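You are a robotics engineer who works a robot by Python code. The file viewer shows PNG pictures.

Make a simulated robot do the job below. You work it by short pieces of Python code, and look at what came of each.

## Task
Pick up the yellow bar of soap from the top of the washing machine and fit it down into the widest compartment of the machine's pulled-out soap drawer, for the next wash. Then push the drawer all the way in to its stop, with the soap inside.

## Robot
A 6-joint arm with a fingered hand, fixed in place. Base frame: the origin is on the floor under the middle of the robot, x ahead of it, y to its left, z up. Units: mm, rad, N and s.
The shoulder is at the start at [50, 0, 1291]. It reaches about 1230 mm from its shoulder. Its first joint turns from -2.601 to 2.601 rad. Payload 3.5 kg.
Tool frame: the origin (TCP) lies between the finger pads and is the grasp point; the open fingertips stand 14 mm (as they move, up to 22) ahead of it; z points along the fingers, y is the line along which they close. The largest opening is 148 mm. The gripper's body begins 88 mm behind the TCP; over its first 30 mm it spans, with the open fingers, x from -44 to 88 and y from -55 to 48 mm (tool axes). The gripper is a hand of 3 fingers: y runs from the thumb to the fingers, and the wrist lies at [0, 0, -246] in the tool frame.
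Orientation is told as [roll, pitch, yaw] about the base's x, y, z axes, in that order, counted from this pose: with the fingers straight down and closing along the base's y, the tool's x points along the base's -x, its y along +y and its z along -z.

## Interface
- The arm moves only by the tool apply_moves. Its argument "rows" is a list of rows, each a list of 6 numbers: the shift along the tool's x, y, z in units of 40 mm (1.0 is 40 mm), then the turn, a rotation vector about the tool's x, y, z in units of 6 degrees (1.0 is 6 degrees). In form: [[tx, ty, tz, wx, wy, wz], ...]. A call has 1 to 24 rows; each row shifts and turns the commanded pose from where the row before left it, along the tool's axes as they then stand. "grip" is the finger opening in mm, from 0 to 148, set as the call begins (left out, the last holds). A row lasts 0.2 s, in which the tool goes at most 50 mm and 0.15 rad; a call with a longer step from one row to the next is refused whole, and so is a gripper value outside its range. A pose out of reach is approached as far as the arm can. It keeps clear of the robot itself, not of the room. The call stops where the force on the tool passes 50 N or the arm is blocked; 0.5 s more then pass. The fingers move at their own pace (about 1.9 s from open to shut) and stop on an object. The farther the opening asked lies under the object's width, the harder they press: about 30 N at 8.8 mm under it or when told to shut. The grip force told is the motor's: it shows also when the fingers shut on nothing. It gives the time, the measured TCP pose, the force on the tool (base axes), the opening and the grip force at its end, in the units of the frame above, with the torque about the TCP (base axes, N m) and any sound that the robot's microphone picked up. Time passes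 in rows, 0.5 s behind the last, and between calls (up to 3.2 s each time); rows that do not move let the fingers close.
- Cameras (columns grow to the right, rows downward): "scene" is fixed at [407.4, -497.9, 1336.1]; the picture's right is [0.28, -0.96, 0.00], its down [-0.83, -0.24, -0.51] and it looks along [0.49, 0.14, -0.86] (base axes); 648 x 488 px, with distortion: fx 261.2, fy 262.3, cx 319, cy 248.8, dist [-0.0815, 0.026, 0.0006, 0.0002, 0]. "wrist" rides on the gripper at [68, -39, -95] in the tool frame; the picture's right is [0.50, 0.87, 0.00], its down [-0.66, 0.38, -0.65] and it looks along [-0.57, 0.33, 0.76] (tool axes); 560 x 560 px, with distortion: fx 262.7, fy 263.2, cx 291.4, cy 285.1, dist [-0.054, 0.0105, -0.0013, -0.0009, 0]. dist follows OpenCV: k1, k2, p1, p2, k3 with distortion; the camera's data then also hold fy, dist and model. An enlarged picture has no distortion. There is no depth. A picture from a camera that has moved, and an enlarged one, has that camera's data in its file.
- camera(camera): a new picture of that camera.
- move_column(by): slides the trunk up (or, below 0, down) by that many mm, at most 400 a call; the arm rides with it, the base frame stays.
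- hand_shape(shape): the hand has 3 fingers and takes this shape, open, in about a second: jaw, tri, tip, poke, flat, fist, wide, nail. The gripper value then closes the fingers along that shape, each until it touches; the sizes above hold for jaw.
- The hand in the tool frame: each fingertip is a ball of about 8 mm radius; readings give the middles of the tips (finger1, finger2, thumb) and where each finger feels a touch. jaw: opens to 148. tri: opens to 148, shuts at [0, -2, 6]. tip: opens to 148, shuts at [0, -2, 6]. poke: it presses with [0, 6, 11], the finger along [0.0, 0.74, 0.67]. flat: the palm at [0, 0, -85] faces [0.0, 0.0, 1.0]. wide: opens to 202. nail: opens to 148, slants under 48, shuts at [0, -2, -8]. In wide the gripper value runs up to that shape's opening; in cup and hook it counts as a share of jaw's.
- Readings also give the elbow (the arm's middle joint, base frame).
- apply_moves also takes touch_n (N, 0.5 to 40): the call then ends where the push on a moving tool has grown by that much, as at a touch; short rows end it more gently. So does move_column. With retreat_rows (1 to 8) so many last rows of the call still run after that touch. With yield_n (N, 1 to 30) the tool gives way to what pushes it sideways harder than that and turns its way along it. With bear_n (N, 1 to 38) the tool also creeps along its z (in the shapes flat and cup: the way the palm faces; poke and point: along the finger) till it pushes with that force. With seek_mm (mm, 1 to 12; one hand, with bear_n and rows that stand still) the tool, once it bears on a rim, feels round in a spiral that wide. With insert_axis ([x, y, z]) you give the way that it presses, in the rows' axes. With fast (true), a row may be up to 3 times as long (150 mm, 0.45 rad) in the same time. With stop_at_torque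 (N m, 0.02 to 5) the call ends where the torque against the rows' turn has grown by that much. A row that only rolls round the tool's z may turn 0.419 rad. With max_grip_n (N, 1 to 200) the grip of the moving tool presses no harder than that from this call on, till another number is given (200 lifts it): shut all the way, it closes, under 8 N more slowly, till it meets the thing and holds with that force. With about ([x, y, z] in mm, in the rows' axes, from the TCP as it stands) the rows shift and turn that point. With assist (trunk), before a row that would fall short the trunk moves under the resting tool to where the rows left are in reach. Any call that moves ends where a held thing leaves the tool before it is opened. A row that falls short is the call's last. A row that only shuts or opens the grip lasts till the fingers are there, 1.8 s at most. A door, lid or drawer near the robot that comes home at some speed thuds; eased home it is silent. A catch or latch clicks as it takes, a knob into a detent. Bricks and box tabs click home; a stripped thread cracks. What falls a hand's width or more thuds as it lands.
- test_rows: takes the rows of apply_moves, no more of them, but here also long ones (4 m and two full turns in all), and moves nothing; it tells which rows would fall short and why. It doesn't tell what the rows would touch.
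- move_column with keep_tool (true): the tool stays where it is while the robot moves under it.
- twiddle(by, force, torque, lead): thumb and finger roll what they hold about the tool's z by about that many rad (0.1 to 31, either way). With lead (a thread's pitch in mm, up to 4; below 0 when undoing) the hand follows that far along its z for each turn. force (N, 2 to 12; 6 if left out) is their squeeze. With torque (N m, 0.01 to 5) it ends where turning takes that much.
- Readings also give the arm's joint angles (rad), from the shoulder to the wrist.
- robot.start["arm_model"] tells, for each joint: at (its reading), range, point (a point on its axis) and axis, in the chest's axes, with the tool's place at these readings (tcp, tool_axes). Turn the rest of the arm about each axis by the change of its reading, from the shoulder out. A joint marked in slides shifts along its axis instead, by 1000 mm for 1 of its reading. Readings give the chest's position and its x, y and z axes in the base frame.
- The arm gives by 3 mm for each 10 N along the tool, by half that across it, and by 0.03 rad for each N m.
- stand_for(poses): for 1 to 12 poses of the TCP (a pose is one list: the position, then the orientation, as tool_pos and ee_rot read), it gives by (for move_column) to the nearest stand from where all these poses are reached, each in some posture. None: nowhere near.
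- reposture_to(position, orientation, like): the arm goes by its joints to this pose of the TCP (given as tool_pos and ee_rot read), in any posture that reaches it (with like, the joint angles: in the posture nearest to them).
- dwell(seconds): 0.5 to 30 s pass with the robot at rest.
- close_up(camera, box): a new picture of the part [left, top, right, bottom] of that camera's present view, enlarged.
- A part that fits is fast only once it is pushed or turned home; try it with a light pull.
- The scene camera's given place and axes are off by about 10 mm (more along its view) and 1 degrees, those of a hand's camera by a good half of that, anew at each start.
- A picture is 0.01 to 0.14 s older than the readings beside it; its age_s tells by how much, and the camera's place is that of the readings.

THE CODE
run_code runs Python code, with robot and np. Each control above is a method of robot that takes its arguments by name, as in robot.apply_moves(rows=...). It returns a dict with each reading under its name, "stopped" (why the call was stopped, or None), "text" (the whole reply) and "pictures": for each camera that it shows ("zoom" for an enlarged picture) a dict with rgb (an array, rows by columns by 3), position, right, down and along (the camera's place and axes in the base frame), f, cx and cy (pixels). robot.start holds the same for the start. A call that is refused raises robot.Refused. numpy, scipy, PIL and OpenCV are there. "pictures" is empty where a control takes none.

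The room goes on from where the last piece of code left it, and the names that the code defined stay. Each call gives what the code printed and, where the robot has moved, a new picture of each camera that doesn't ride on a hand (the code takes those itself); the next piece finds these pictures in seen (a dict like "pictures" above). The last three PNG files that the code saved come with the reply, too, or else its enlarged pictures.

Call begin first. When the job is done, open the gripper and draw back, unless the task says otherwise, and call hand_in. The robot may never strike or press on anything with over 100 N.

Request:
begin()

```text
The code runs in /workdir/runs/start0.
time_s: 0.0
tool_pos: [629.2, -316.9, 1044.5]
ee_rot: [0.001, -0.002, -0.001]
force: [-1.2, -0.3, 0.3]
torque: [0.0, -0.01, 0.02]
finger_gap: 147.7
gripper_force: 0.1
shape: jaw
fingertips: [[71.5, 41.0, 6.1], [-72.0, 40.9, 6.0], [0.2, -81.8, 5.6]]
joint angles: [0.499, 0.0, 0.113, 0.106, 0.0, -1.569, -2.07]
elbow: [543.1, -268.3, 1287.7]
trunk travel left (down, up): [-806.0, 164.0]
chest position: [-0.1, -0.8, 1290.5]
chest axes: [[1.0, -0.0004, 0.0], [0.0004, 1.0, 0.0], [0.0, 0.0, 1.0]]
at 0 s; pictures: scene
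```

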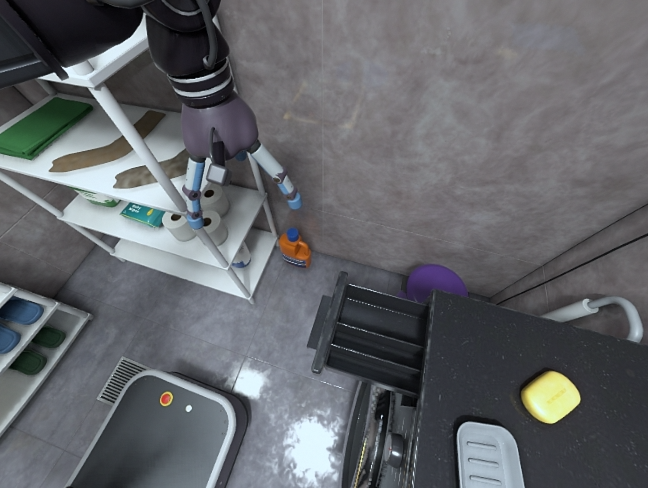

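```python
import numpy as np, cv2, json
from PIL import Image
s=robot.start
for k,v in s.items():
    if k not in('pictures',): print(k, v)
for k,p in s['pictures'].items():
    print(k,{a:b for a,b in p.items() if a!='rgb'})
w=robot.camera(camera='wrist')
pw=w['pictures']['wrist']; print({a:b for a,b in pw.items() if a!='rgb'})
Image.fromarray(pw['rgb']).save('w.png')
z=robot.close_up(camera='scene',box=[290,250,470,420]); Image.fromarray(z['pictures']['zoom']['rgb']).save('z1.png')
z1=z['pictures']['zoom'];print({a:b for a,b in z1.items() if a!='rgb'}, z1['rgb'].shape)
z=robot.close_up(camera='scene',box=[490,340,610,450]); Image.fromarray(z['pictures']['zoom']['rgb']).save('z2.png')
z2=z['pictures']['zoom']
```

```text
stopped None
text time_s: 0.0
tool_pos: [629.2, -316.9, 1044.5]
ee_rot: [0.001, -0.002, -0.001]
force: [-1.2, -0.3, 0.3]
torque: [0.0, -0.01, 0.02]
finger_gap: 147.7
gripper_force: 0.1
shape: jaw
fingertips: [[71.5, 41.0, 6.1], [-72.0, 40.9, 6.0], [0.2, -81.8, 5.6]]
joint angles: [0.499, 0.0, 0.113, 0.106, 0.0, -1.569, -2.07]
elbow: [543.1, -268.3, 1287.7]
trunk travel left (down, up): [-806.0, 164.0]
chest position: [-0.1, -0.8, 1290.5]
chest axes: [[1.0, -0.0004, 0.0], [0.0004, 1.0, 0.0], [0.0, 0.0, 1.0]]
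time_s 0.0
tool_pos [629.2, -316.9, 1044.5]
ee_rot [0.001, -0.002, -0.001]
force [-1.2, -0.3, 0.3]
torque [0.0, -0.01, 0.02]
finger_gap 147.7
gripper_force 0.1
shape jaw
fingertips [[71.5, 41.0, 6.1], [-72.0, 40.9, 6.0], [0.2, -81.8, 5.6]]
joint angles [0.499, 0.0, 0.113, 0.106, 0.0, -1.569, -2.07]
elbow [543.1, -268.3, 1287.7]
trunk travel left (down, up) [-806.0, 164.0]
chest position [-0.1, -0.8, 1290.5]
chest axes [[1.0, -0.0004, 0.0], [0.0004, 1.0, 0.0], [0.0, 0.0, 1.0]]
arm_model {'at': [0.49916, 0.0, 0.11432, 0.10577, 0.00052, -1.56905, -2.06996], 'range': [[-2.56563, 2.56563], [0.0, 0.0], [0.0, 0.27925], [0.0, 0.27925], [-2.86234, 2.86234], [-2.00713, 2.00713], [-3.00197, 3.00197]], 'point': [[50.0, 0.0, -109.9], [50.0, 0.0, 0.1], [431.3, -207.8, 0.1], [541.7, -268.0, 0.1], [541.7, -268.0, 0.1], [629.5, -315.9, 0.1], [629.7, -315.9, -64.9]], 'axis': [[0.0, 0.0, -1.0], [0.0, 0.0, 0.0], [0.878, -0.4786, 0.0], [0.878, -0.4786, 0.0], [0.878, -0.4786, 0.0], [-0.4786, -0.878, -0.0006], [0.0018, -0.0003, -1.0]], 'slides': [False, False, True, True, False, False, False], 'tcp': [630.0, -316.0, -245.6], 'tool_axes': [[-1.0, 0.0, -0.0018], [0.0, 1.0, -0.0003], [0.0018, -0.0003, -1.0]]}
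scene {'position': array([ 407.4, -497.9, 1336.1]), 'right': array([ 0.2764, -0.9611,  0.    ]), 'down': array([-0.8256, -0.2374, -0.5118]), 'along': array([ 0.4919,  0.1414, -0.8591]), 'f': 261.2, 'cx': 319.0, 'cy': 248.8, 'fy': 262.3, 'dist': array([-0.0815,  0.026 ,  0.0006,  0.0002,  0.    ]), 'model': 'radial', 'age_s': 0.083}
wrist {'position': array([ 563.5, -354.6, 1136. ]), 'right': array([-0.4988,  0.8667, -0.0012]), 'down': array([0.655 , 0.3779, 0.6544]), 'along': array([ 0.5677,  0.3255, -0.7562]), 'f': 262.7, 'cx': 291.4, 'cy': 285.1, 'fy': 263.2, 'dist': array([-0.054 ,  0.0105, -0.0013, -0.0009,  0.    ]), 'model': 'radial', 'age_s': 0.043}
{'position': array([ 563.5, -354.6, 1136. ]), 'right': array([-0.4988,  0.8667, -0.0012]), 'down': array([0.655 , 0.3779, 0.6544]), 'along': array([ 0.5677,  0.3255, -0.7562]), 'f': 262.7, 'cx': 291.4, 'cy': 285.1, 'fy': 263.2, 'dist': array([-0.054 ,  0.0105, -0.0013, -0.0009,  0.    ]), 'model': 'radial', 'age_s': 0.043}
{'position': array([ 407.4, -497.9, 1336.1]), 'right': array([ 0.2764, -0.9611,  0.    ]), 'down': array([-0.8256, -0.2374, -0.5118]), 'along': array([ 0.4919,  0.1414, -0.8591]), 'f': 715.4, 'cx': 147.5, 'cy': -3.2, 'age_s': 0.083} (488, 648, 3)
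at 0 s; pictures: w.png, z1.png, z2.png
```

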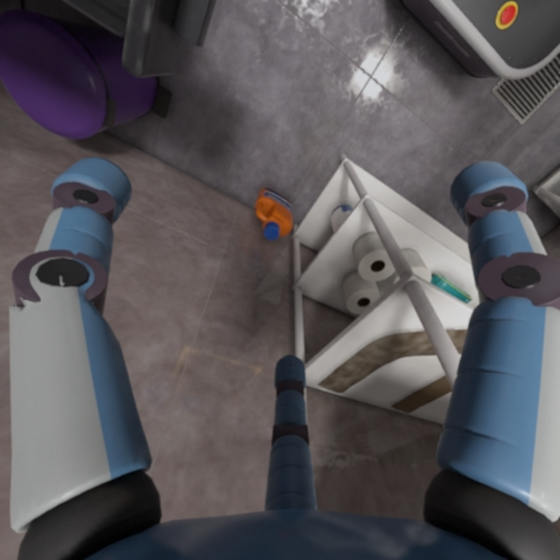

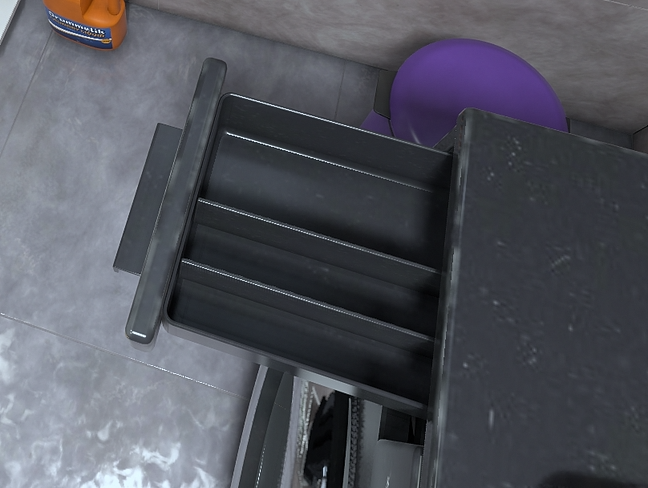

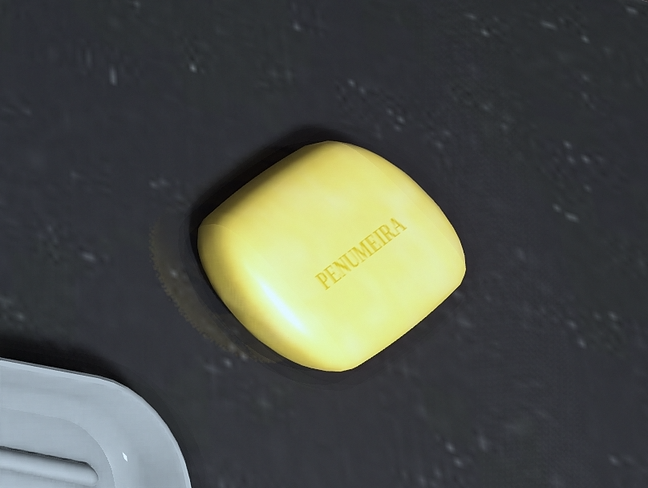

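```python
from scipy.spatial.transform import Rotation as Rot
R0=np.diag([-1.,1,-1])
def Rof(e): return Rot.from_euler('xyz',e).as_matrix()@R0
def eof(R): return Rot.from_matrix(R@R0.T).as_euler('xyz')
def ray(p,u,v):
    K=np.array([[p['f'],0,p['cx']],[0,p.get('fy',p['f']),p['cy']],[0,0,1.]])
    d=np.array(p['dist'],float) if 'dist' in p and p['dist'] is not None else np.zeros(5)
    x,y=cv2.undistortPointsIter(np.array([[[u,v]]],float),K,d,None,None,(3,100,1e-9))[0,0]
    r=np.array(p['along'])+x*np.array(p['right'])+y*np.array(p['down'])
    return np.array(p['position'],float),r/np.linalg.norm(r)
def onz(p,u,v,z):
    o,r=ray(p,u,v); return o+r*(z-o[2])/r[2]
def proj(p,X):
    X=np.atleast_2d(X).astype(float)-p['position']
    c=np.stack([X@p['right'],X@p['down'],X@p['along']],1)
    K=np.array([[p['f'],0,p['cx']],[0,p.get('fy',p['f']),p['cy']],[0,0,1.]])
    d=np.array(p['dist'],float) if 'dist' in p and p['dist'] is not None else np.zeros(5)
    return cv2.projectPoints(c,np.zeros(3),np.zeros(3),K,d)[0][:,0]
def tri(obs):
    A=np.zeros((3,3));b=np.zeros(3);rs=[]
    for p,u,v in obs:
        o,r=ray(p,u,v);M=np.eye(3)-np.outer(r,r);A+=M;b+=M@o;rs.append((o,M))
    X=np.linalg.solve(A,b)
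    return X,[round(float(np.linalg.norm(M@(X-o))),1) for o,M in rs]
cur={'p':np.array(s['tool_pos'],float),'R':Rof(s['ee_rot'])}
last=s
def upd(r,show=True):
    global last
    last=r;cur['p']=np.array(r['tool_pos'],float);cur['R']=Rof(r['ee_rot'])
    if show: print({k:r.get(k) for k in ('stopped','time_s','tool_pos','ee_rot','force','torque','finger_gap','gripper_force','joint angles')})
    return r
def mkrows(p,R,step=30,rstep=0.11,p0=None,Ra=None):
    p0=cur['p'] if p0 is None else p0; Ra=cur['R'] if Ra is None else Ra
    p=np.array(p,float)
    rv=Rot.from_matrix(Ra.T@R).as_rotvec()
    n=max(1,int(np.ceil(max(np.linalg.norm(p-p0)/step,np.linalg.norm(rv)/rstep))))
    rows=[];Rc=Ra.copy();dR=Rot.from_rotvec(rv/n).as_matrix()
    for i in range(n):
        t=Rc.T@((p-p0)/n)
        rows.append(list(t/40)+list(rv/n/np.radians(6)))
        Rc=Rc@dR
    return [[float(x) for x in r] for r in rows]
np.set_printoptions(precision=1,suppress=True)
sc=s['pictures']['scene']
for z in (850,):
    print('soap',onz(z2,335,255,z+25))
    for n,uv in dict(corner=(467,110),edge=(432,480),side=(640,152)).items(): print(n,onz(z1,*uv,z))
    for n,uv in dict(a=(228,95),b=(455,152),c=(198,200),d=(440,272),e=(181,260),f=(433,339),g=(166,318),h=(428,408)).items(): print(n,onz(z1,*uv,z-30))
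print(tri([(z1,213,62),(pw,130,72)]))
print(tri([(sc,292,233),(pw,271,232)]))
```

```text
soap [ 509.4 -857.5  875. ]
corner [ 658.  -666.2  850. ]
edge [ 425.2 -659.8  850. ]
side [ 659.5 -784.4  850. ]
a [ 634.9 -497.5  820. ]
b [ 637.  -669.8  820. ]
c [ 549.7 -494.8  820. ]
d [ 547.8 -665.5  820. ]
e [ 506.5 -493.4  820. ]
f [ 504.3 -664.2  820. ]
g [ 468.2 -493.2  820. ]
h [ 463.7 -664.3  820. ]
(array([ 641.5, -478.9,  846.8]), [4.6, 4.6])
(array([ 922.1, -229. ,  486. ]), [13.2, 13.2])
at 0 s; pictures: none, as the robot has not moved
```

```python
for rows in ([[0,0,1,0,0,0]]*2,[[0,0,1,0,0,0]]*6, mkrows([560,-560,1000],Rof([0,0,-1.57])), mkrows([509,-857,950],Rof([0,0,-1.57]),step=45)):
    r=robot.test_rows(rows=rows); print(r['text'])
print(robot.stand_for(poses=[[509,-857,870,0,0,-1.57],[590,-580,820,0,0,-1.57]])['text'])
```

```text
would fall short: row 1, 2 (row 1: the arm can't take that pose from this posture; short by 39.0 mm and 0.0 rad; no clear posture reaches the last pose from here; with assist the robot looks for a place from which the rows are in reach)
fingertips at the last pose, as now bent (base frame): [[559.0, -275.0, 959.0], [701.0, -275.0, 959.0], [630.0, -398.0, 959.0]]
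would fall short: row 1, 2, 3, 4, 5, 6 (row 1: the arm can't take that pose from this posture; short by 39.0 mm and 0.0 rad; no clear posture reaches the last pose from here; with assist the robot looks for a place from which the rows are in reach)
fingertips at the last pose, as now bent (base frame): [[559.0, -275.0, 799.0], [701.0, -275.0, 799.0], [630.0, -398.0, 799.0]]
would fall short: row 2, 3, 4, 5, 6, 7, 8, 9, 10, 11, 12, 14, 15 (row 2: the arm can't take that pose from this posture; short by 17.0 mm and 0.105 rad; no clear posture reaches the last pose from here; with assist the robot looks for a place from which the rows are in reach)
fingertips at the last pose, as now bent (base frame): [[602.0, -488.0, 994.0], [602.0, -630.0, 995.0], [479.0, -559.0, 995.0]]
would fall short: row 1, 2, 3, 4, 5, 6, 7, 8, 9, 10, 11, 12, 13, 14, 15 (row 1: the arm can't take that pose from this posture; short by 25.0 mm and 0.07 rad; no clear posture reaches the last pose from here; with assist the robot looks for a place from which the rows are in reach)
fingertips at the last pose, as now bent (base frame): [[551.0, -785.0, 945.0], [552.0, -927.0, 945.0], [428.0, -857.0, 945.0]]
by: None
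at 0 s; pictures: scene
```

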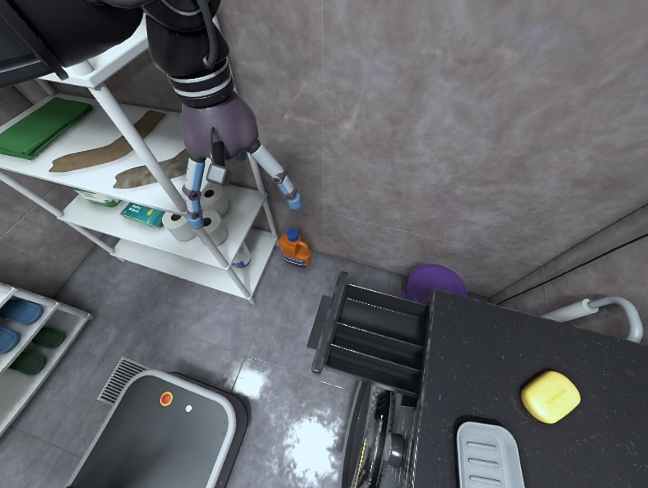

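```python
upd(robot.move_column(by=-50))
def go(x,y,yaw,step=30,rstep=0.11,**kw):
    R=Rof([0,0,yaw]); rows=mkrows([x,y,cur['p'][2]],R,step,rstep)
    t=robot.test_rows(rows=rows[:24])['text']
    if 'would fall short' in t: print(t); return None
    for i in range(0,len(rows),24):
        r=upd(robot.apply_moves(rows=rows[i:i+24],**kw))
        if r['stopped']: break
    return r
def wp(name='w.png'):
    p=robot.camera(camera='wrist')['pictures']['wrist']; Image.fromarray(p['rgb']).resize((1120,1120),Image.LANCZOS).save(name); return p
def zoom(cam,box,name):
    p=robot.close_up(camera=cam,box=box)['pictures']['zoom']; Image.fromarray(p['rgb']).save(name); return p
go(560,-500,-1.57)
w1=wp()
```

```text
{'stopped': None, 'time_s': 1.1, 'tool_pos': [630.3, -315.0, 994.8], 'ee_rot': [0.001, -0.002, -0.001], 'force': [-0.3, -0.4, -0.3], 'torque': [0.0, -0.01, 0.0], 'finger_gap': 147.7, 'gripper_force': 0.1, 'joint angles': [0.499, 0.0, 0.113, 0.106, 0.0, -1.569, -2.07]}
{'stopped': None, 'time_s': 4.8, 'tool_pos': [561.6, -500.5, 994.8], 'ee_rot': [0.003, -0.002, -1.572], 'force': [-0.4, 0.6, -1.3], 'torque': [0.04, 0.01, 0.01], 'finger_gap': 147.7, 'gripper_force': 0.1, 'joint angles': [0.777, 0.0, 0.141, 0.133, 0.002, -1.567, -0.777]}
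at 5 s; pictures: scene, w.png
```

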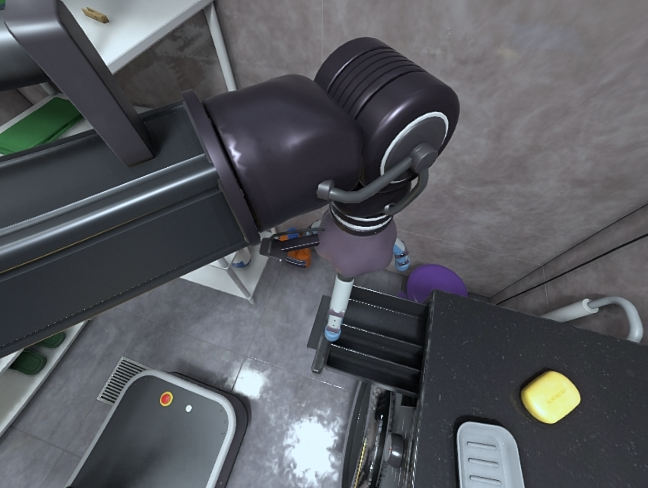

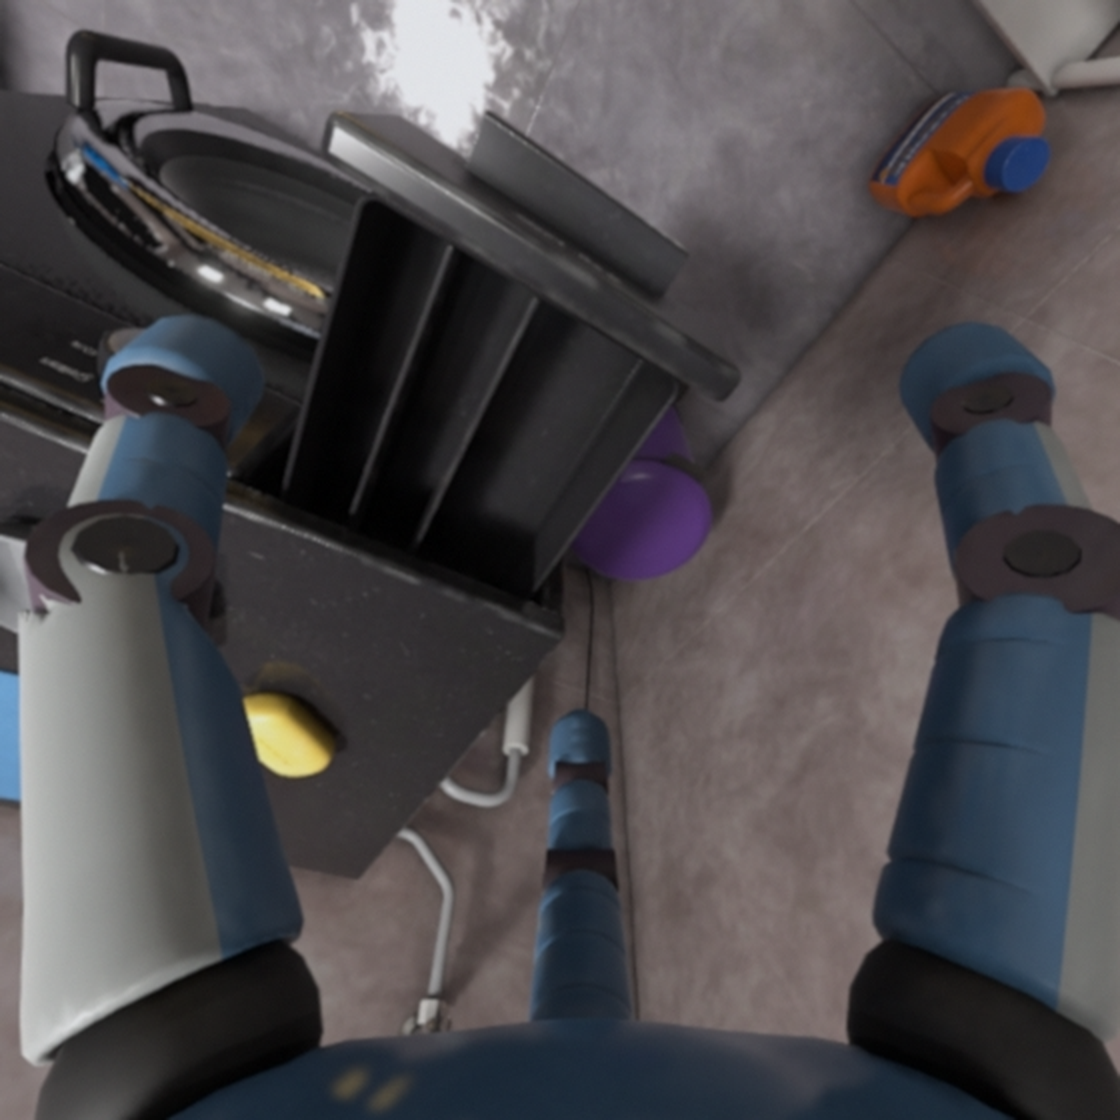

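```python
za=zoom('wrist',[130,40,390,330],'za.png')
upd(robot.move_column(by=-30))
go(570,-580,-2.094)
w2=wp()
zb=zoom('wrist',[140,0,420,280],'zb.png')
```

```text
{'stopped': None, 'time_s': 5.8, 'tool_pos': [560.8, -502.1, 964.1], 'ee_rot': [0.003, -0.002, -1.57], 'force': [0.5, 0.1, -0.4], 'torque': [0.01, -0.01, 0.01], 'finger_gap': 147.7, 'gripper_force': 0.0, 'joint angles': [0.777, 0.0, 0.141, 0.133, 0.002, -1.567, -0.778]}
{'stopped': None, 'time_s': 7.4, 'tool_pos': [568.7, -579.4, 965.7], 'ee_rot': [-0.004, 0.001, -2.092], 'force': [0.5, -0.8, -1.3], 'torque': [-0.01, 0.01, 0.03], 'finger_gap': 147.7, 'gripper_force': 0.1, 'joint angles': [0.84, 0.0, 0.173, 0.164, 0.0, -1.574, -0.319]}
at 7 s; pictures: scene, za.png, w.png, zb.png
```

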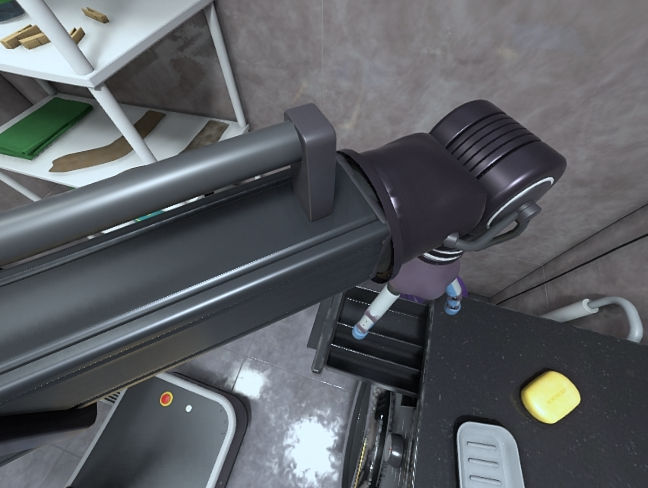

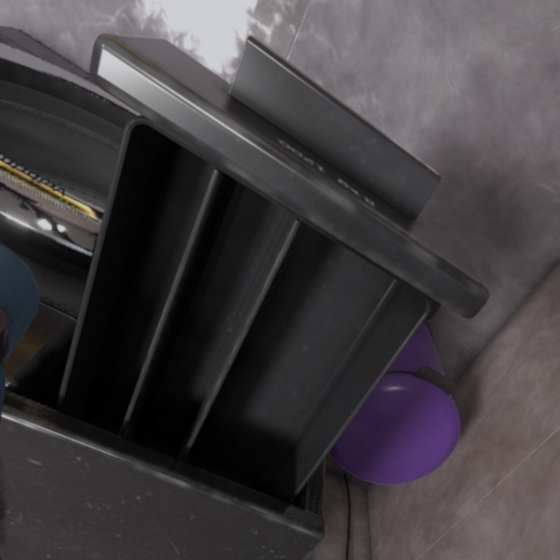

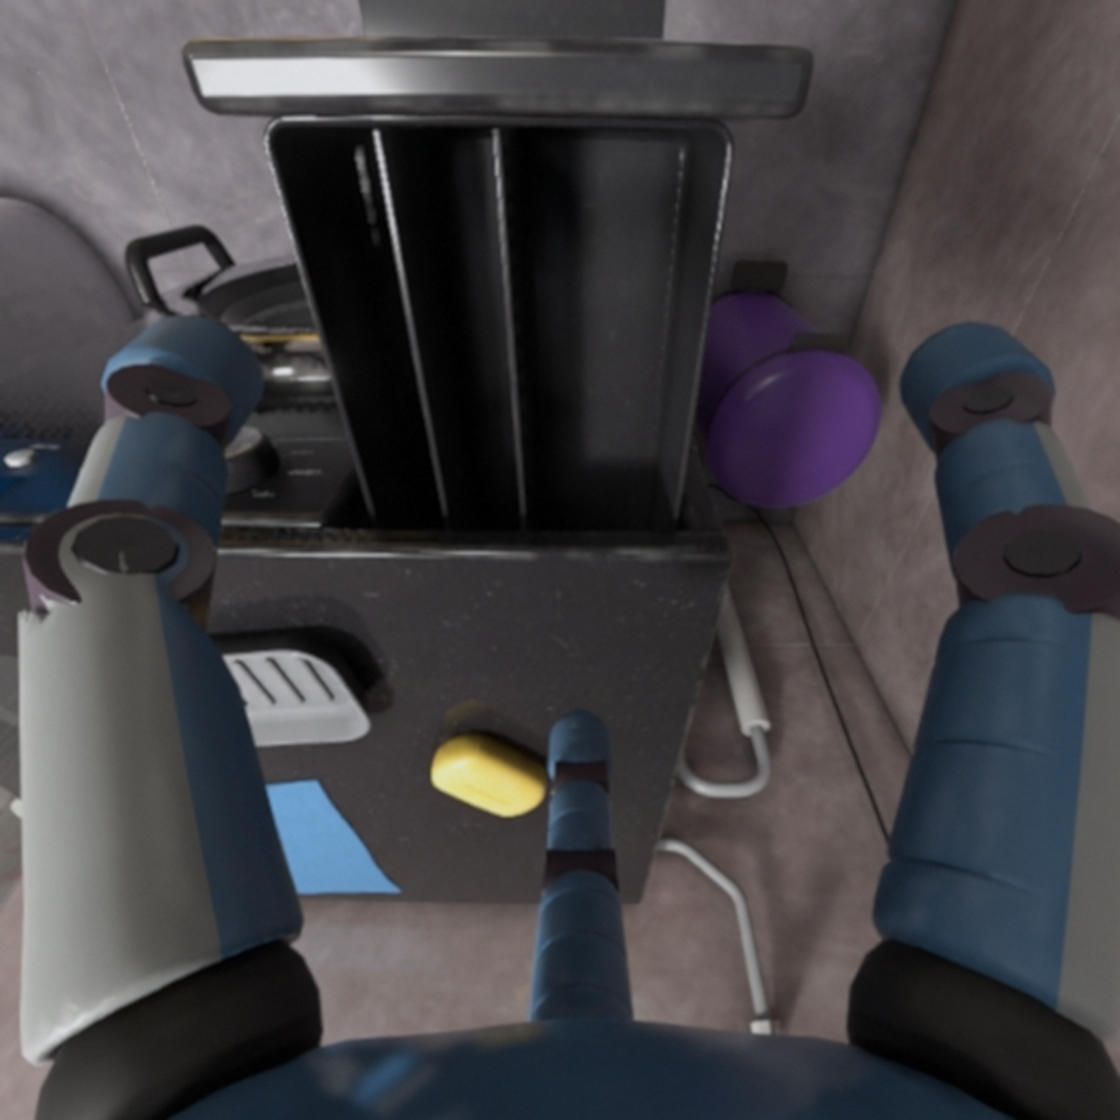

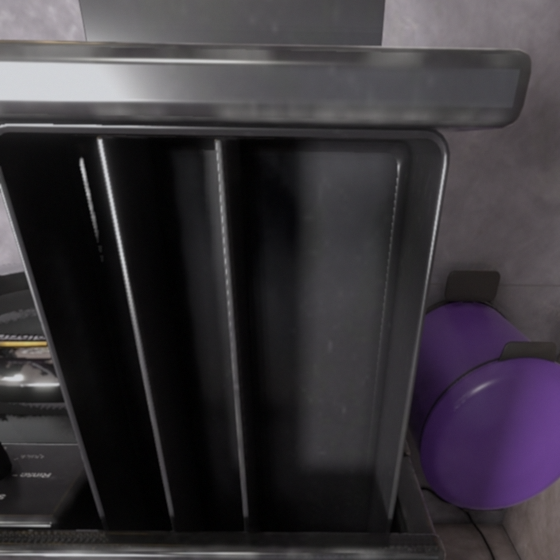

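```python
def h(p,u,v): return (p,(u+0.5)/2-0.5,(v+0.5)/2-0.5)
for n,o in dict(
 d2=[(z1,198,200),(za,297,223),(zb,218,140)],
 d1=[(z1,181,260),(za,218,171),(zb,100,139)],
 floorcorner=[(z1,226,132),(za,394,282),(zb,400,160)],
 mcorner=[(z1,467,111),h(w1,560,637),h(w2,727,558)],
 handleL=[(z1,113,270),(za,250,38)],
 handleR=[(z1,158,124),(za,440,177)],
 soap=[(z2,360,255),h(w2,492,790)],
 back=[h(w1,360,877),h(w2,638,902)]
).items():
    print(n,tri(o), tri(o[1:])[0] if len(o)>2 else '')
```

```text
d2 (array([ 539.8, -496.6,  840.5]), [4.5, 5.8, 4.7]) [ 536.5 -501.2  809.1]
d1 (array([ 499.7, -495.8,  838. ]), [3.9, 5.3, 5.4]) [ 491.7 -500.7  807. ]
floorcorner (array([ 605.2, -504.1,  805.9]), [5.2, 6.8, 3.2]) [ 609.2 -508.7  774.4]
mcorner (array([ 640.4, -659.1,  864.7]), [8.2, 5.6, 2.9]) [ 645.5 -677.4  842.2]
handleL (array([ 487.9, -448.2,  811.7]), [1.6, 1.6]) 
handleR (array([ 586.1, -449.6,  837.3]), [5.7, 5.7]) 
soap (array([ 507.7, -858.3,  882.5]), [2.8, 2.8]) 
back (array([  633.8, -1175.3,   858.4]), [0.2, 0.2])
at 7 s; pictures: none, as the robot has not moved
```

```python
p=seen['scene']
a=np.array([np.cos(-0.84),np.sin(-0.84),0]); n=np.array([-a[1],a[0],0])
for uv in [(305,105),(200,150),(480,105),(370,150)]:
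    o,r=ray(p,*uv); t=((np.array([50,0,0])-o)@n)/(r@n); print(uv,o+t*r)
print(last['chest position'])
views=[w1,w2]
for (x,y,yw) in [(640,-580,-2.094),(620,-520,-2.6),(520,-520,-2.094),(560,-600,-1.3)]:
    go(x,y,yw); robot.dwell(seconds=0.5); views.append(wp('v%d.png'%len(views)))
```

```text
(305, 105) [ 475.1 -474.3 1294.9]
(200, 150) [ 454.2 -451.  1290.7]
(480, 105) [ 528.9 -534.3 1276.2]
(370, 150) [ 492.6 -493.8 1270.6]
[-0.5, -0.1, 1210.9]
{'stopped': None, 'time_s': 8.7, 'tool_pos': [641.1, -577.8, 965.4], 'ee_rot': [-0.004, 0.001, -2.092], 'force': [0.4, 0.0, -0.9], 'torque': [0.0, -0.01, -0.02], 'finger_gap': 147.7, 'gripper_force': 0.0, 'joint angles': [0.773, 0.0, 0.197, 0.19, -0.002, -1.574, -0.253]}
{'stopped': None, 'time_s': 10.8, 'tool_pos': [618.6, -522.6, 965.0], 'ee_rot': [0.006, -0.001, -2.601], 'force': [0.8, 0.5, -0.2], 'torque': [-0.01, -0.01, -0.01], 'finger_gap': 147.7, 'gripper_force': 0.0, 'joint angles': [0.742, 0.0, 0.169, 0.162, -0.002, -1.564, 0.29]}
{'stopped': None, 'time_s': 12.9, 'tool_pos': [521.4, -519.2, 963.8], 'ee_rot': [-0.002, 0.003, -2.095], 'force': [-0.6, 0.2, -0.4], 'torque': [0.03, 0.02, 0.02], 'finger_gap': 147.7, 'gripper_force': 0.1, 'joint angles': [0.834, 0.0, 0.134, 0.127, 0.003, -1.573, -0.311]}
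{'stopped': None, 'time_s': 15.5, 'tool_pos': [559.3, -598.3, 964.6], 'ee_rot': [0.004, -0.004, -1.299], 'force': [-0.6, 0.0, 0.0], 'torque': [0.03, 0.0, -0.01], 'finger_gap': 147.7, 'gripper_force': 0.1, 'joint angles': [0.867, 0.0, 0.176, 0.169, 0.002, -1.566, -1.138]}
at 16 s; pictures: scene, v3.png, v4.png, v5.png
```

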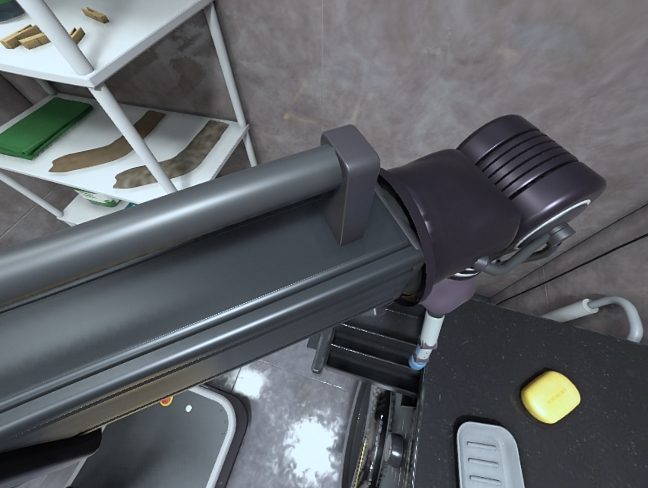

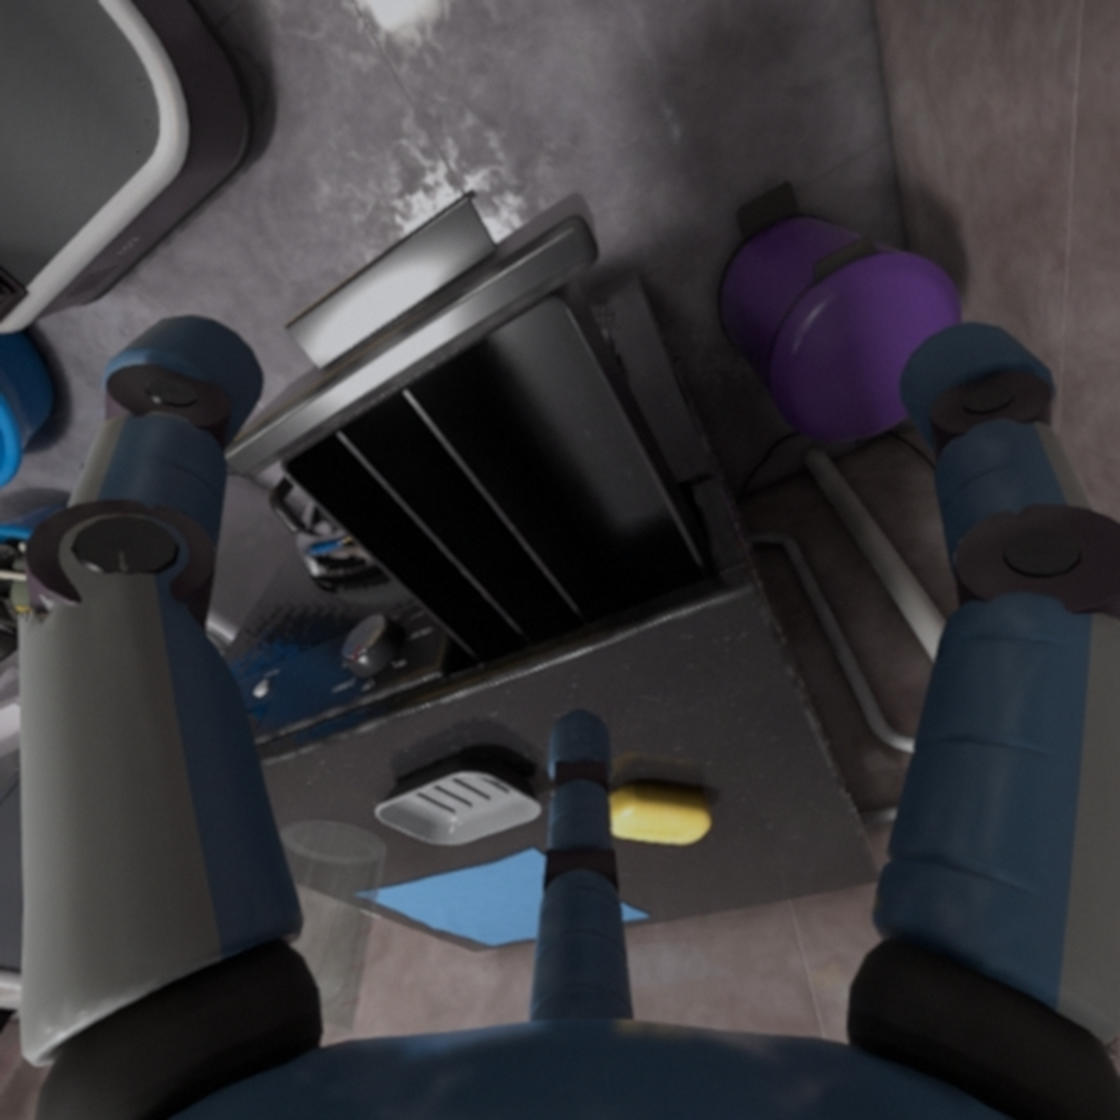

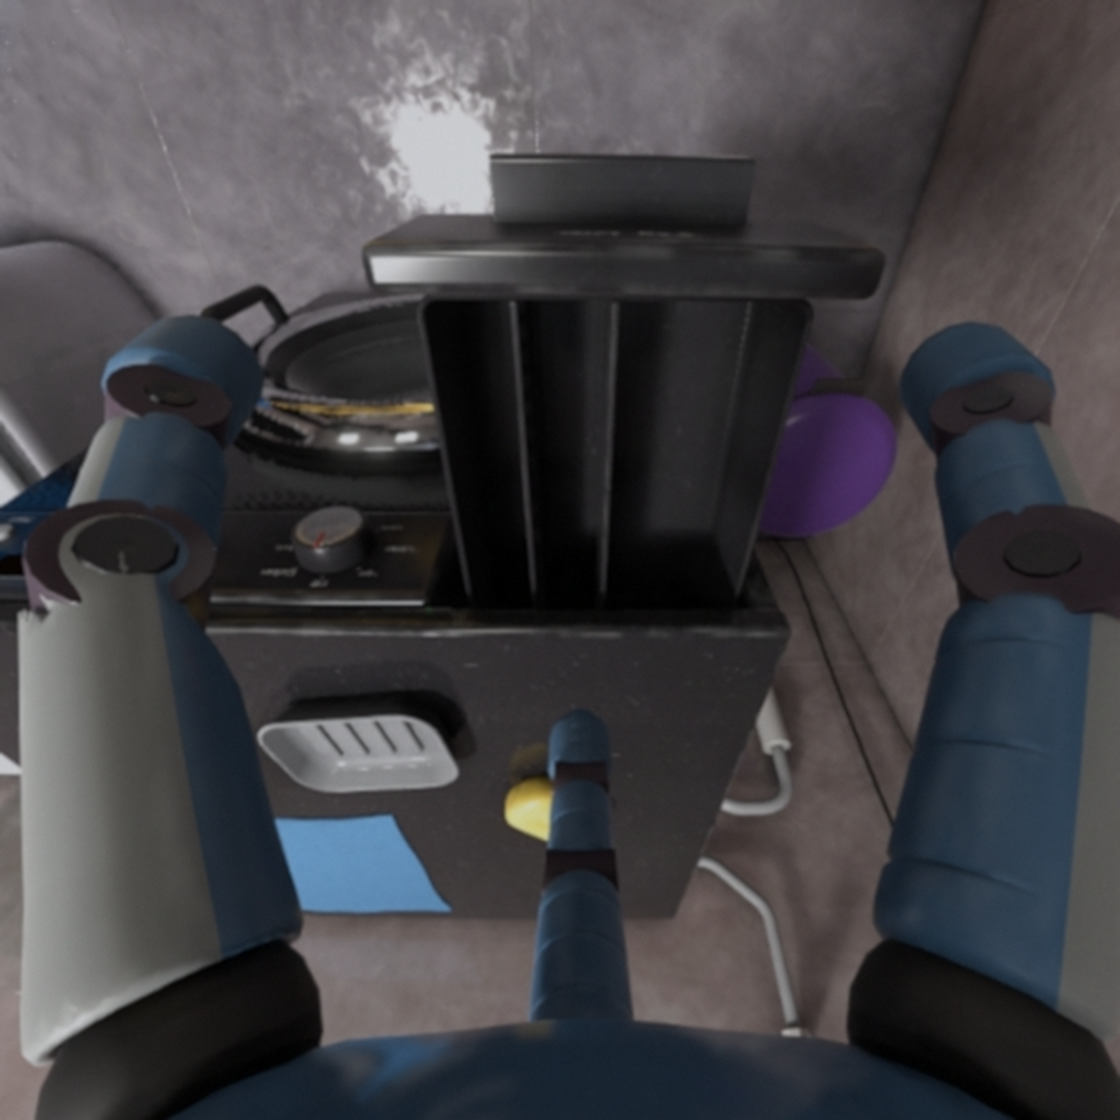

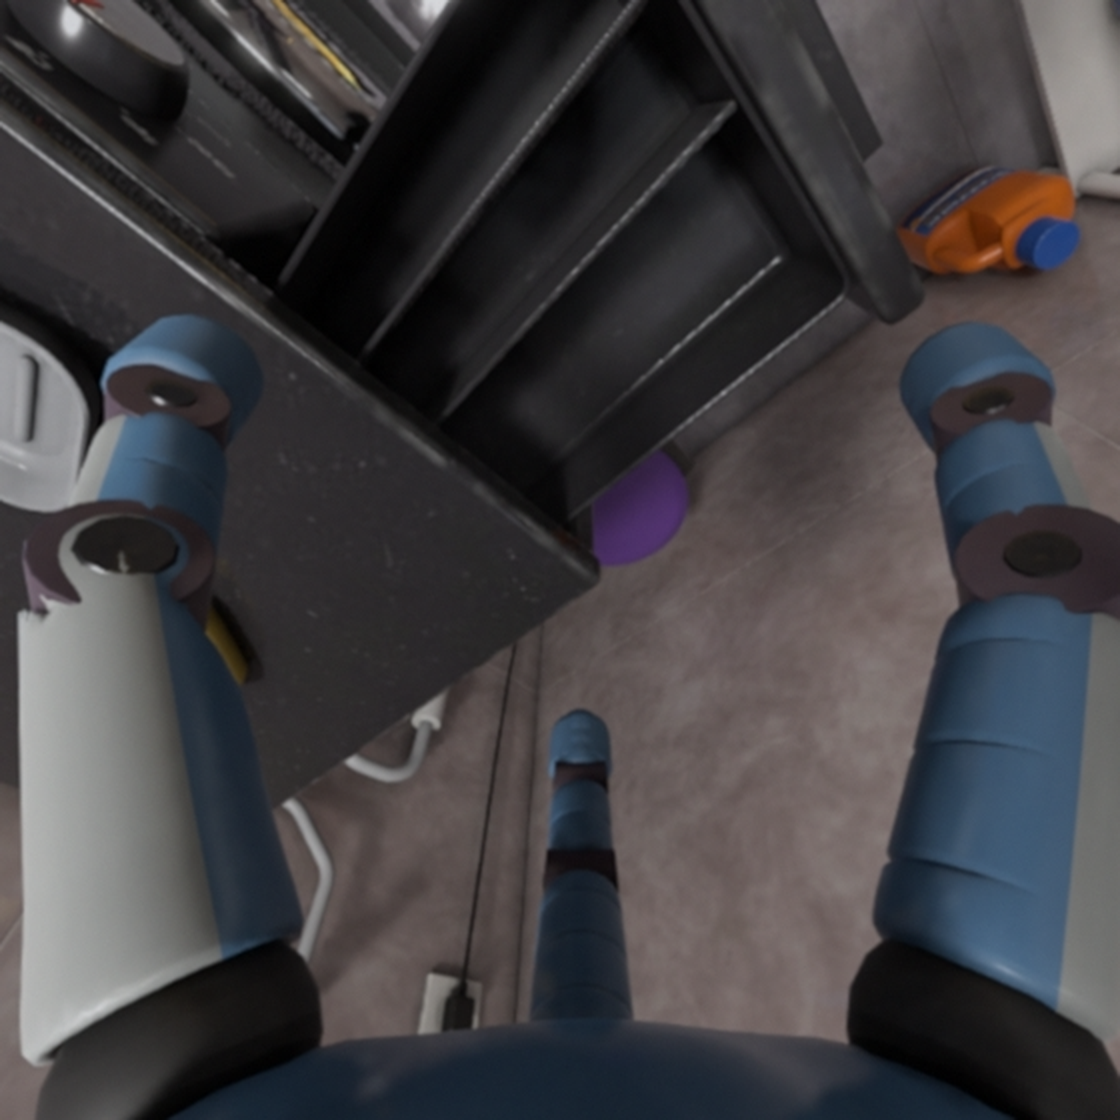

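```python
from scipy.optimize import least_squares
allv=views+[pw]
mask=np.full((560,560),255,np.uint8)
for poly in ([(0,300),(10,250),(45,180),(60,152),(130,152),(138,190),(118,230),(118,310),(160,460),(170,510),(0,560)],
             [(560,240),(535,180),(520,155),(455,155),(445,190),(470,290),(430,450),(415,510),(560,560)],
             [(268,350),(310,350),(322,515),(260,515)],[(0,500),(560,500),(560,560),(0,560)]):
    cv2.fillPoly(mask,[np.array(poly)],0)
sift=cv2.SIFT_create(contrastThreshold=0.008)
def feats(p):
    g=cv2.cvtColor(p['rgb'],cv2.COLOR_RGB2GRAY); g=cv2.createCLAHE(2.0,(6,6)).apply(g)
    k,d=sift.detectAndCompute(g,mask); return np.array([q.pt for q in k]),d
F=[feats(p) for p in allv]
def und(p,uv):
    K=np.array([[p['f'],0,p['cx']],[0,p.get('fy',p['f']),p['cy']],[0,0,1.]])
    d=np.array(p['dist'],float) if 'dist' in p else np.zeros(5)
    x=cv2.undistortPointsIter(np.array(uv,float).reshape(-1,1,2),K,d,None,None,(3,100,1e-9))[:,0]
    x=np.c_[x,np.ones(len(x))]; return x/np.linalg.norm(x,axis=1,keepdims=True)
def CR(p): return np.stack([p['right'],p['down'],p['along']],1)
def matchall(allv,F):
    M=[]
    bf=cv2.BFMatcher()
    for i in range(len(allv)):
        for j in range(i+1,len(allv)):
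            mm=[m for m,n in bf.knnMatch(F[i][1],F[j][1],k=2) if m.distance<0.72*n.distance]
            if not mm: continue
            a=und(allv[i],F[i][0][[m.queryIdx for m in mm]]);b=und(allv[j],F[j][0][[m.trainIdx for m in mm]])
            ra=a@CR(allv[i]).T;rb=b@CR(allv[j]).T;t=allv[j]['position']-allv[i]['position'];t=t/np.linalg.norm(t)
            e=np.einsum('ij,ij->i',np.cross(t,ra),rb)
            ok=np.abs(e)<0.04
            if ok.sum()>3: M.append((i,j,a[ok],b[ok]))
    return M
M=matchall(allv,F); print([(i,j,len(a)) for i,j,a,b in M])
def poses(x,vs):
    out=[]
    for k,p in enumerate(vs):
        C=CR(p); d=x[6+6*k:12+6*k]
        out.append((p['position']+C@x[:3]+d[:3], Rot.from_rotvec(d[3:]).as_matrix()@C@Rot.from_rotvec(x[3:6]).as_matrix()))
    return out
def res(x):
    P=poses(x,allv);r=[]
    for i,j,a,b in M:
        ra=a@P[i][1].T;rb=b@P[j][1].T;t=P[j][0]-P[i][0];t=t/np.linalg.norm(t)
        n1=np.cross(t,ra);n2=np.cross(t,rb)
        e=np.einsum('ij,ij->i',n1,rb)/np.sqrt((n1**2).sum(1)+(n2**2).sum(1))/0.002
        r.append(np.sign(e)*np.sqrt(np.log1p(e**2)))
    r.append(x[:3]/4);r.append(x[3:6]/0.008)
    d=x[6:].reshape(-1,6); r.append((d[:,:3]/0.7).ravel()); r.append((d[:,3:]/0.002).ravel())
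    return np.concatenate(r)
sol=least_squares(res,np.zeros(6+6*len(allv)),x_scale=np.tile([1,1,1,.002,.002,.002],len(allv)+1))
print(sol.x[:3],np.degrees(sol.x[3:6]).round(2).tolist(), (res(0*sol.x)**2).sum(), (sol.fun**2).sum(), len(sol.fun))
cov=np.linalg.inv(sol.jac.T@sol.jac); print(np.sqrt(np.diag(cov))[:3],np.degrees(np.sqrt(np.diag(cov))[3:6]).round(2).tolist())
print(sol.x[6:].reshape(-1,6)*[1,1,1,1000,1000,1000])
```

```text
[(0, 1, 75), (0, 2, 63), (0, 3, 22), (0, 4, 188), (0, 5, 108), (0, 6, 13), (1, 2, 118), (1, 3, 24), (1, 4, 158), (1, 5, 48), (1, 6, 6), (2, 3, 60), (2, 4, 56), (2, 5, 36), (2, 6, 23), (3, 4, 35), (3, 5, 4), (3, 6, 11), (4, 5, 43), (4, 6, 12)]
[-0.9 -2.1 -1.4] [-0.11, 0.35, -0.14] 832.4421621352828 623.2276274892795 1151
[0.5 2.7 3.1] [0.08, 0.14, 0.16]
[[ 0.4 -0.8  0.3  0.5  0.2  0.8]
 [-0.4  0.4  0.6  0.1 -0.5 -0.1]
 [-0.1 -0.4 -0.3  0.3 -0.2  1.3]
 [ 0.3 -0.   0.3 -0.8 -0.2 -0.9]
 [-0.   0.6 -0.9 -0.1  0.1 -0.2]
 [-0.   0.   0.2 -0.7  1.3 -1.6]
 [-0.2  0.1 -0.1  0.9 -0.5  0.9]]
at 16 s; pictures: none, as the robot has not moved
```

View /workdir/runs/start0/v2.png

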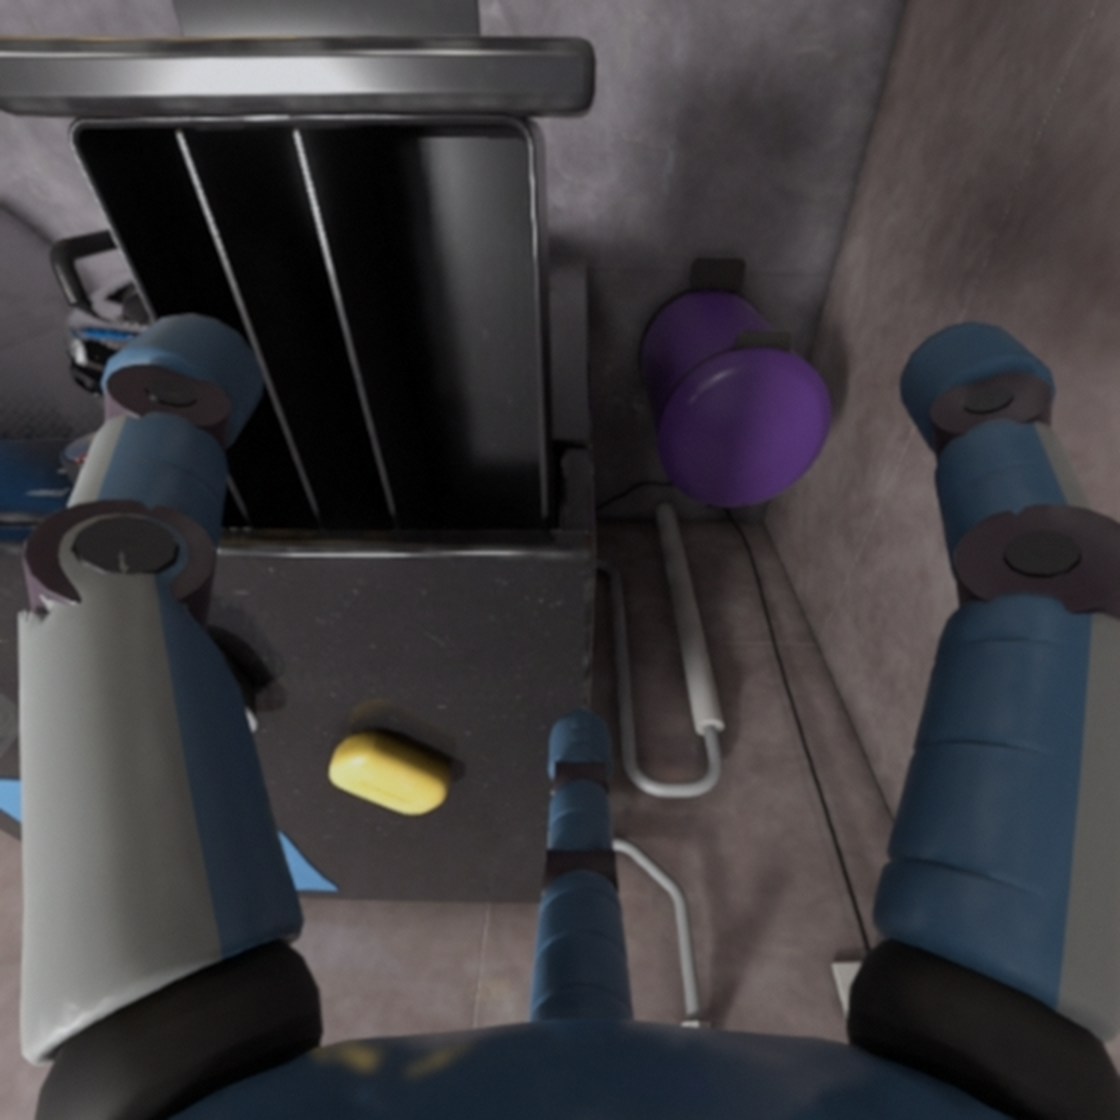

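```python
X0=sol.x.copy()
def cor(p,k=None):
    C=CR(p);d=X0[6+6*k:12+6*k] if k is not None else np.zeros(6)
    q=dict(p);q['position']=p['position']+C@X0[:3]+d[:3]
    C=Rot.from_rotvec(d[3:]).as_matrix()@C@Rot.from_rotvec(X0[3:6]).as_matrix()
    q['right'],q['down'],q['along']=C.T;return q
V=[cor(p,k) for k,p in enumerate(allv)]
pts=dict(
 d2=[h(V[1],496,130),h(V[2],296,131),h(V[3],405,391),h(V[5],732,104)],
 d1=[h(V[1],376,130),h(V[2],179,132),h(V[3],339,433)],
 floorcorner=[h(V[1],683,150),h(V[5],780,260)],
 mcorner=[h(V[0],560,637),h(V[1],727,558),h(V[2],592,556),h(V[3],752,592),h(V[4],788,637),h(V[5],597,580)],
 back=[h(V[0],360,877),h(V[1],638,902),h(V[4],674,916)],
 cloth=[h(V[1],402,891),h(V[2],338,890),h(V[3],649,917),h(V[4],451,910)],
 handleL=[h(V[0],487,113),h(V[3],287,326),h(V[4],491,156)],
 handleR=[h(V[0],688,256),h(V[3],471,193),h(V[4],754,158)],
 soap=[h(V[1],490,775),h(V[2],390,773),h(V[3],657,814)],
 panelL=[h(V[1],190,60),h(V[4],371,258),h(V[0],335,127)],
)
for n,o in pts.items(): print(n,tri(o))
print(Rof(s['ee_rot']).T@(V[6]['position']-np.array(s['tool_pos'])))
```

```text
d2 (array([ 535.5, -499.4,  809.3]), [0.6, 0.1, 0.3, 0.4])
d1 (array([ 492.2, -499. ,  811.6]), [0.4, 0.2, 0.4])
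floorcorner (array([ 616.3, -505.9,  740.5]), [0.2, 0.2])
mcorner (array([ 645.8, -672.7,  845.9]), [0.9, 0.9, 2.6, 1.6, 1.5, 1.6])
back (array([  637.9, -1177.4,   857.5]), [0.7, 0.9, 0.9])
cloth (array([  361.1, -1175.4,   850.6]), [1.4, 0.5, 1.1, 0.6])
handleL (array([ 480.1, -448.8,  761.5]), [0.1, 0.2, 0.4])
handleR (array([ 601.1, -449.3,  756.5]), [0.5, 0.6, 1.1])
soap (array([ 501.9, -866.7,  864.6]), [0.1, 0.2, 0.2])
panelL (array([ 436.8, -479.4,  821. ]), [0.2, 0.2, 0.0])
[ 67.4 -39.6 -91.3]
at 16 s; pictures: none, as the robot has not moved
```

```python
def ortho(p,z,x0,x1,y0,y1,sc=3,grid=20,gamma=0.6):
    xs=np.arange(x0,x1,1/sc);ys=np.arange(y1,y0,-1/sc)
    X,Y=np.meshgrid(xs,ys);P=np.c_[X.ravel(),Y.ravel(),np.full(X.size,z)]-p['position']
    c=P@CR(p);x=c[:,0]/c[:,2];y=c[:,1]/c[:,2]
    if 'dist' in p:
        k1,k2,p1,p2,_=p['dist'];r2=x*x+y*y;f=1+k1*r2+k2*r2*r2
        x,y=x*f+2*p1*x*y+p2*(r2+2*x*x),y*f+p1*(r2+2*y*y)+2*p2*x*y
    u=(p['f']*x+p['cx']).reshape(X.shape).astype('f4');v=(p.get('fy',p['f'])*y+p['cy']).reshape(X.shape).astype('f4')
    im=cv2.remap(p['rgb'],u,v,cv2.INTER_CUBIC);im=(255*(im/255.)**gamma).astype('u1').copy()
    for gx in range(int(np.ceil(x0/grid))*grid,int(x1),grid):
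        for gy in range(int(np.ceil(y0/grid))*grid,int(y1),grid):
            cv2.drawMarker(im,(int((gx-x0)*sc),int((y1-gy)*sc)),(255,0,0),cv2.MARKER_CROSS,5,1)
        cv2.putText(im,str(gx),(int((gx-x0)*sc)-12,12),0,0.38,(0,255,0),1)
    for gy in range(int(np.ceil(y0/grid))*grid,int(y1),grid): cv2.putText(im,str(gy),(0,int((y1-gy)*sc)+4),0,0.38,(0,255,0),1)
    return im
ims=[ortho(V[k],810,420,670,-720,-430,sc=2.6) for k in (1,2,4,5)]
Image.fromarray(np.vstack([np.hstack(ims[:2]),np.hstack(ims[2:])])).save('o.png')
```

```text
at 16 s; pictures: o.png
```

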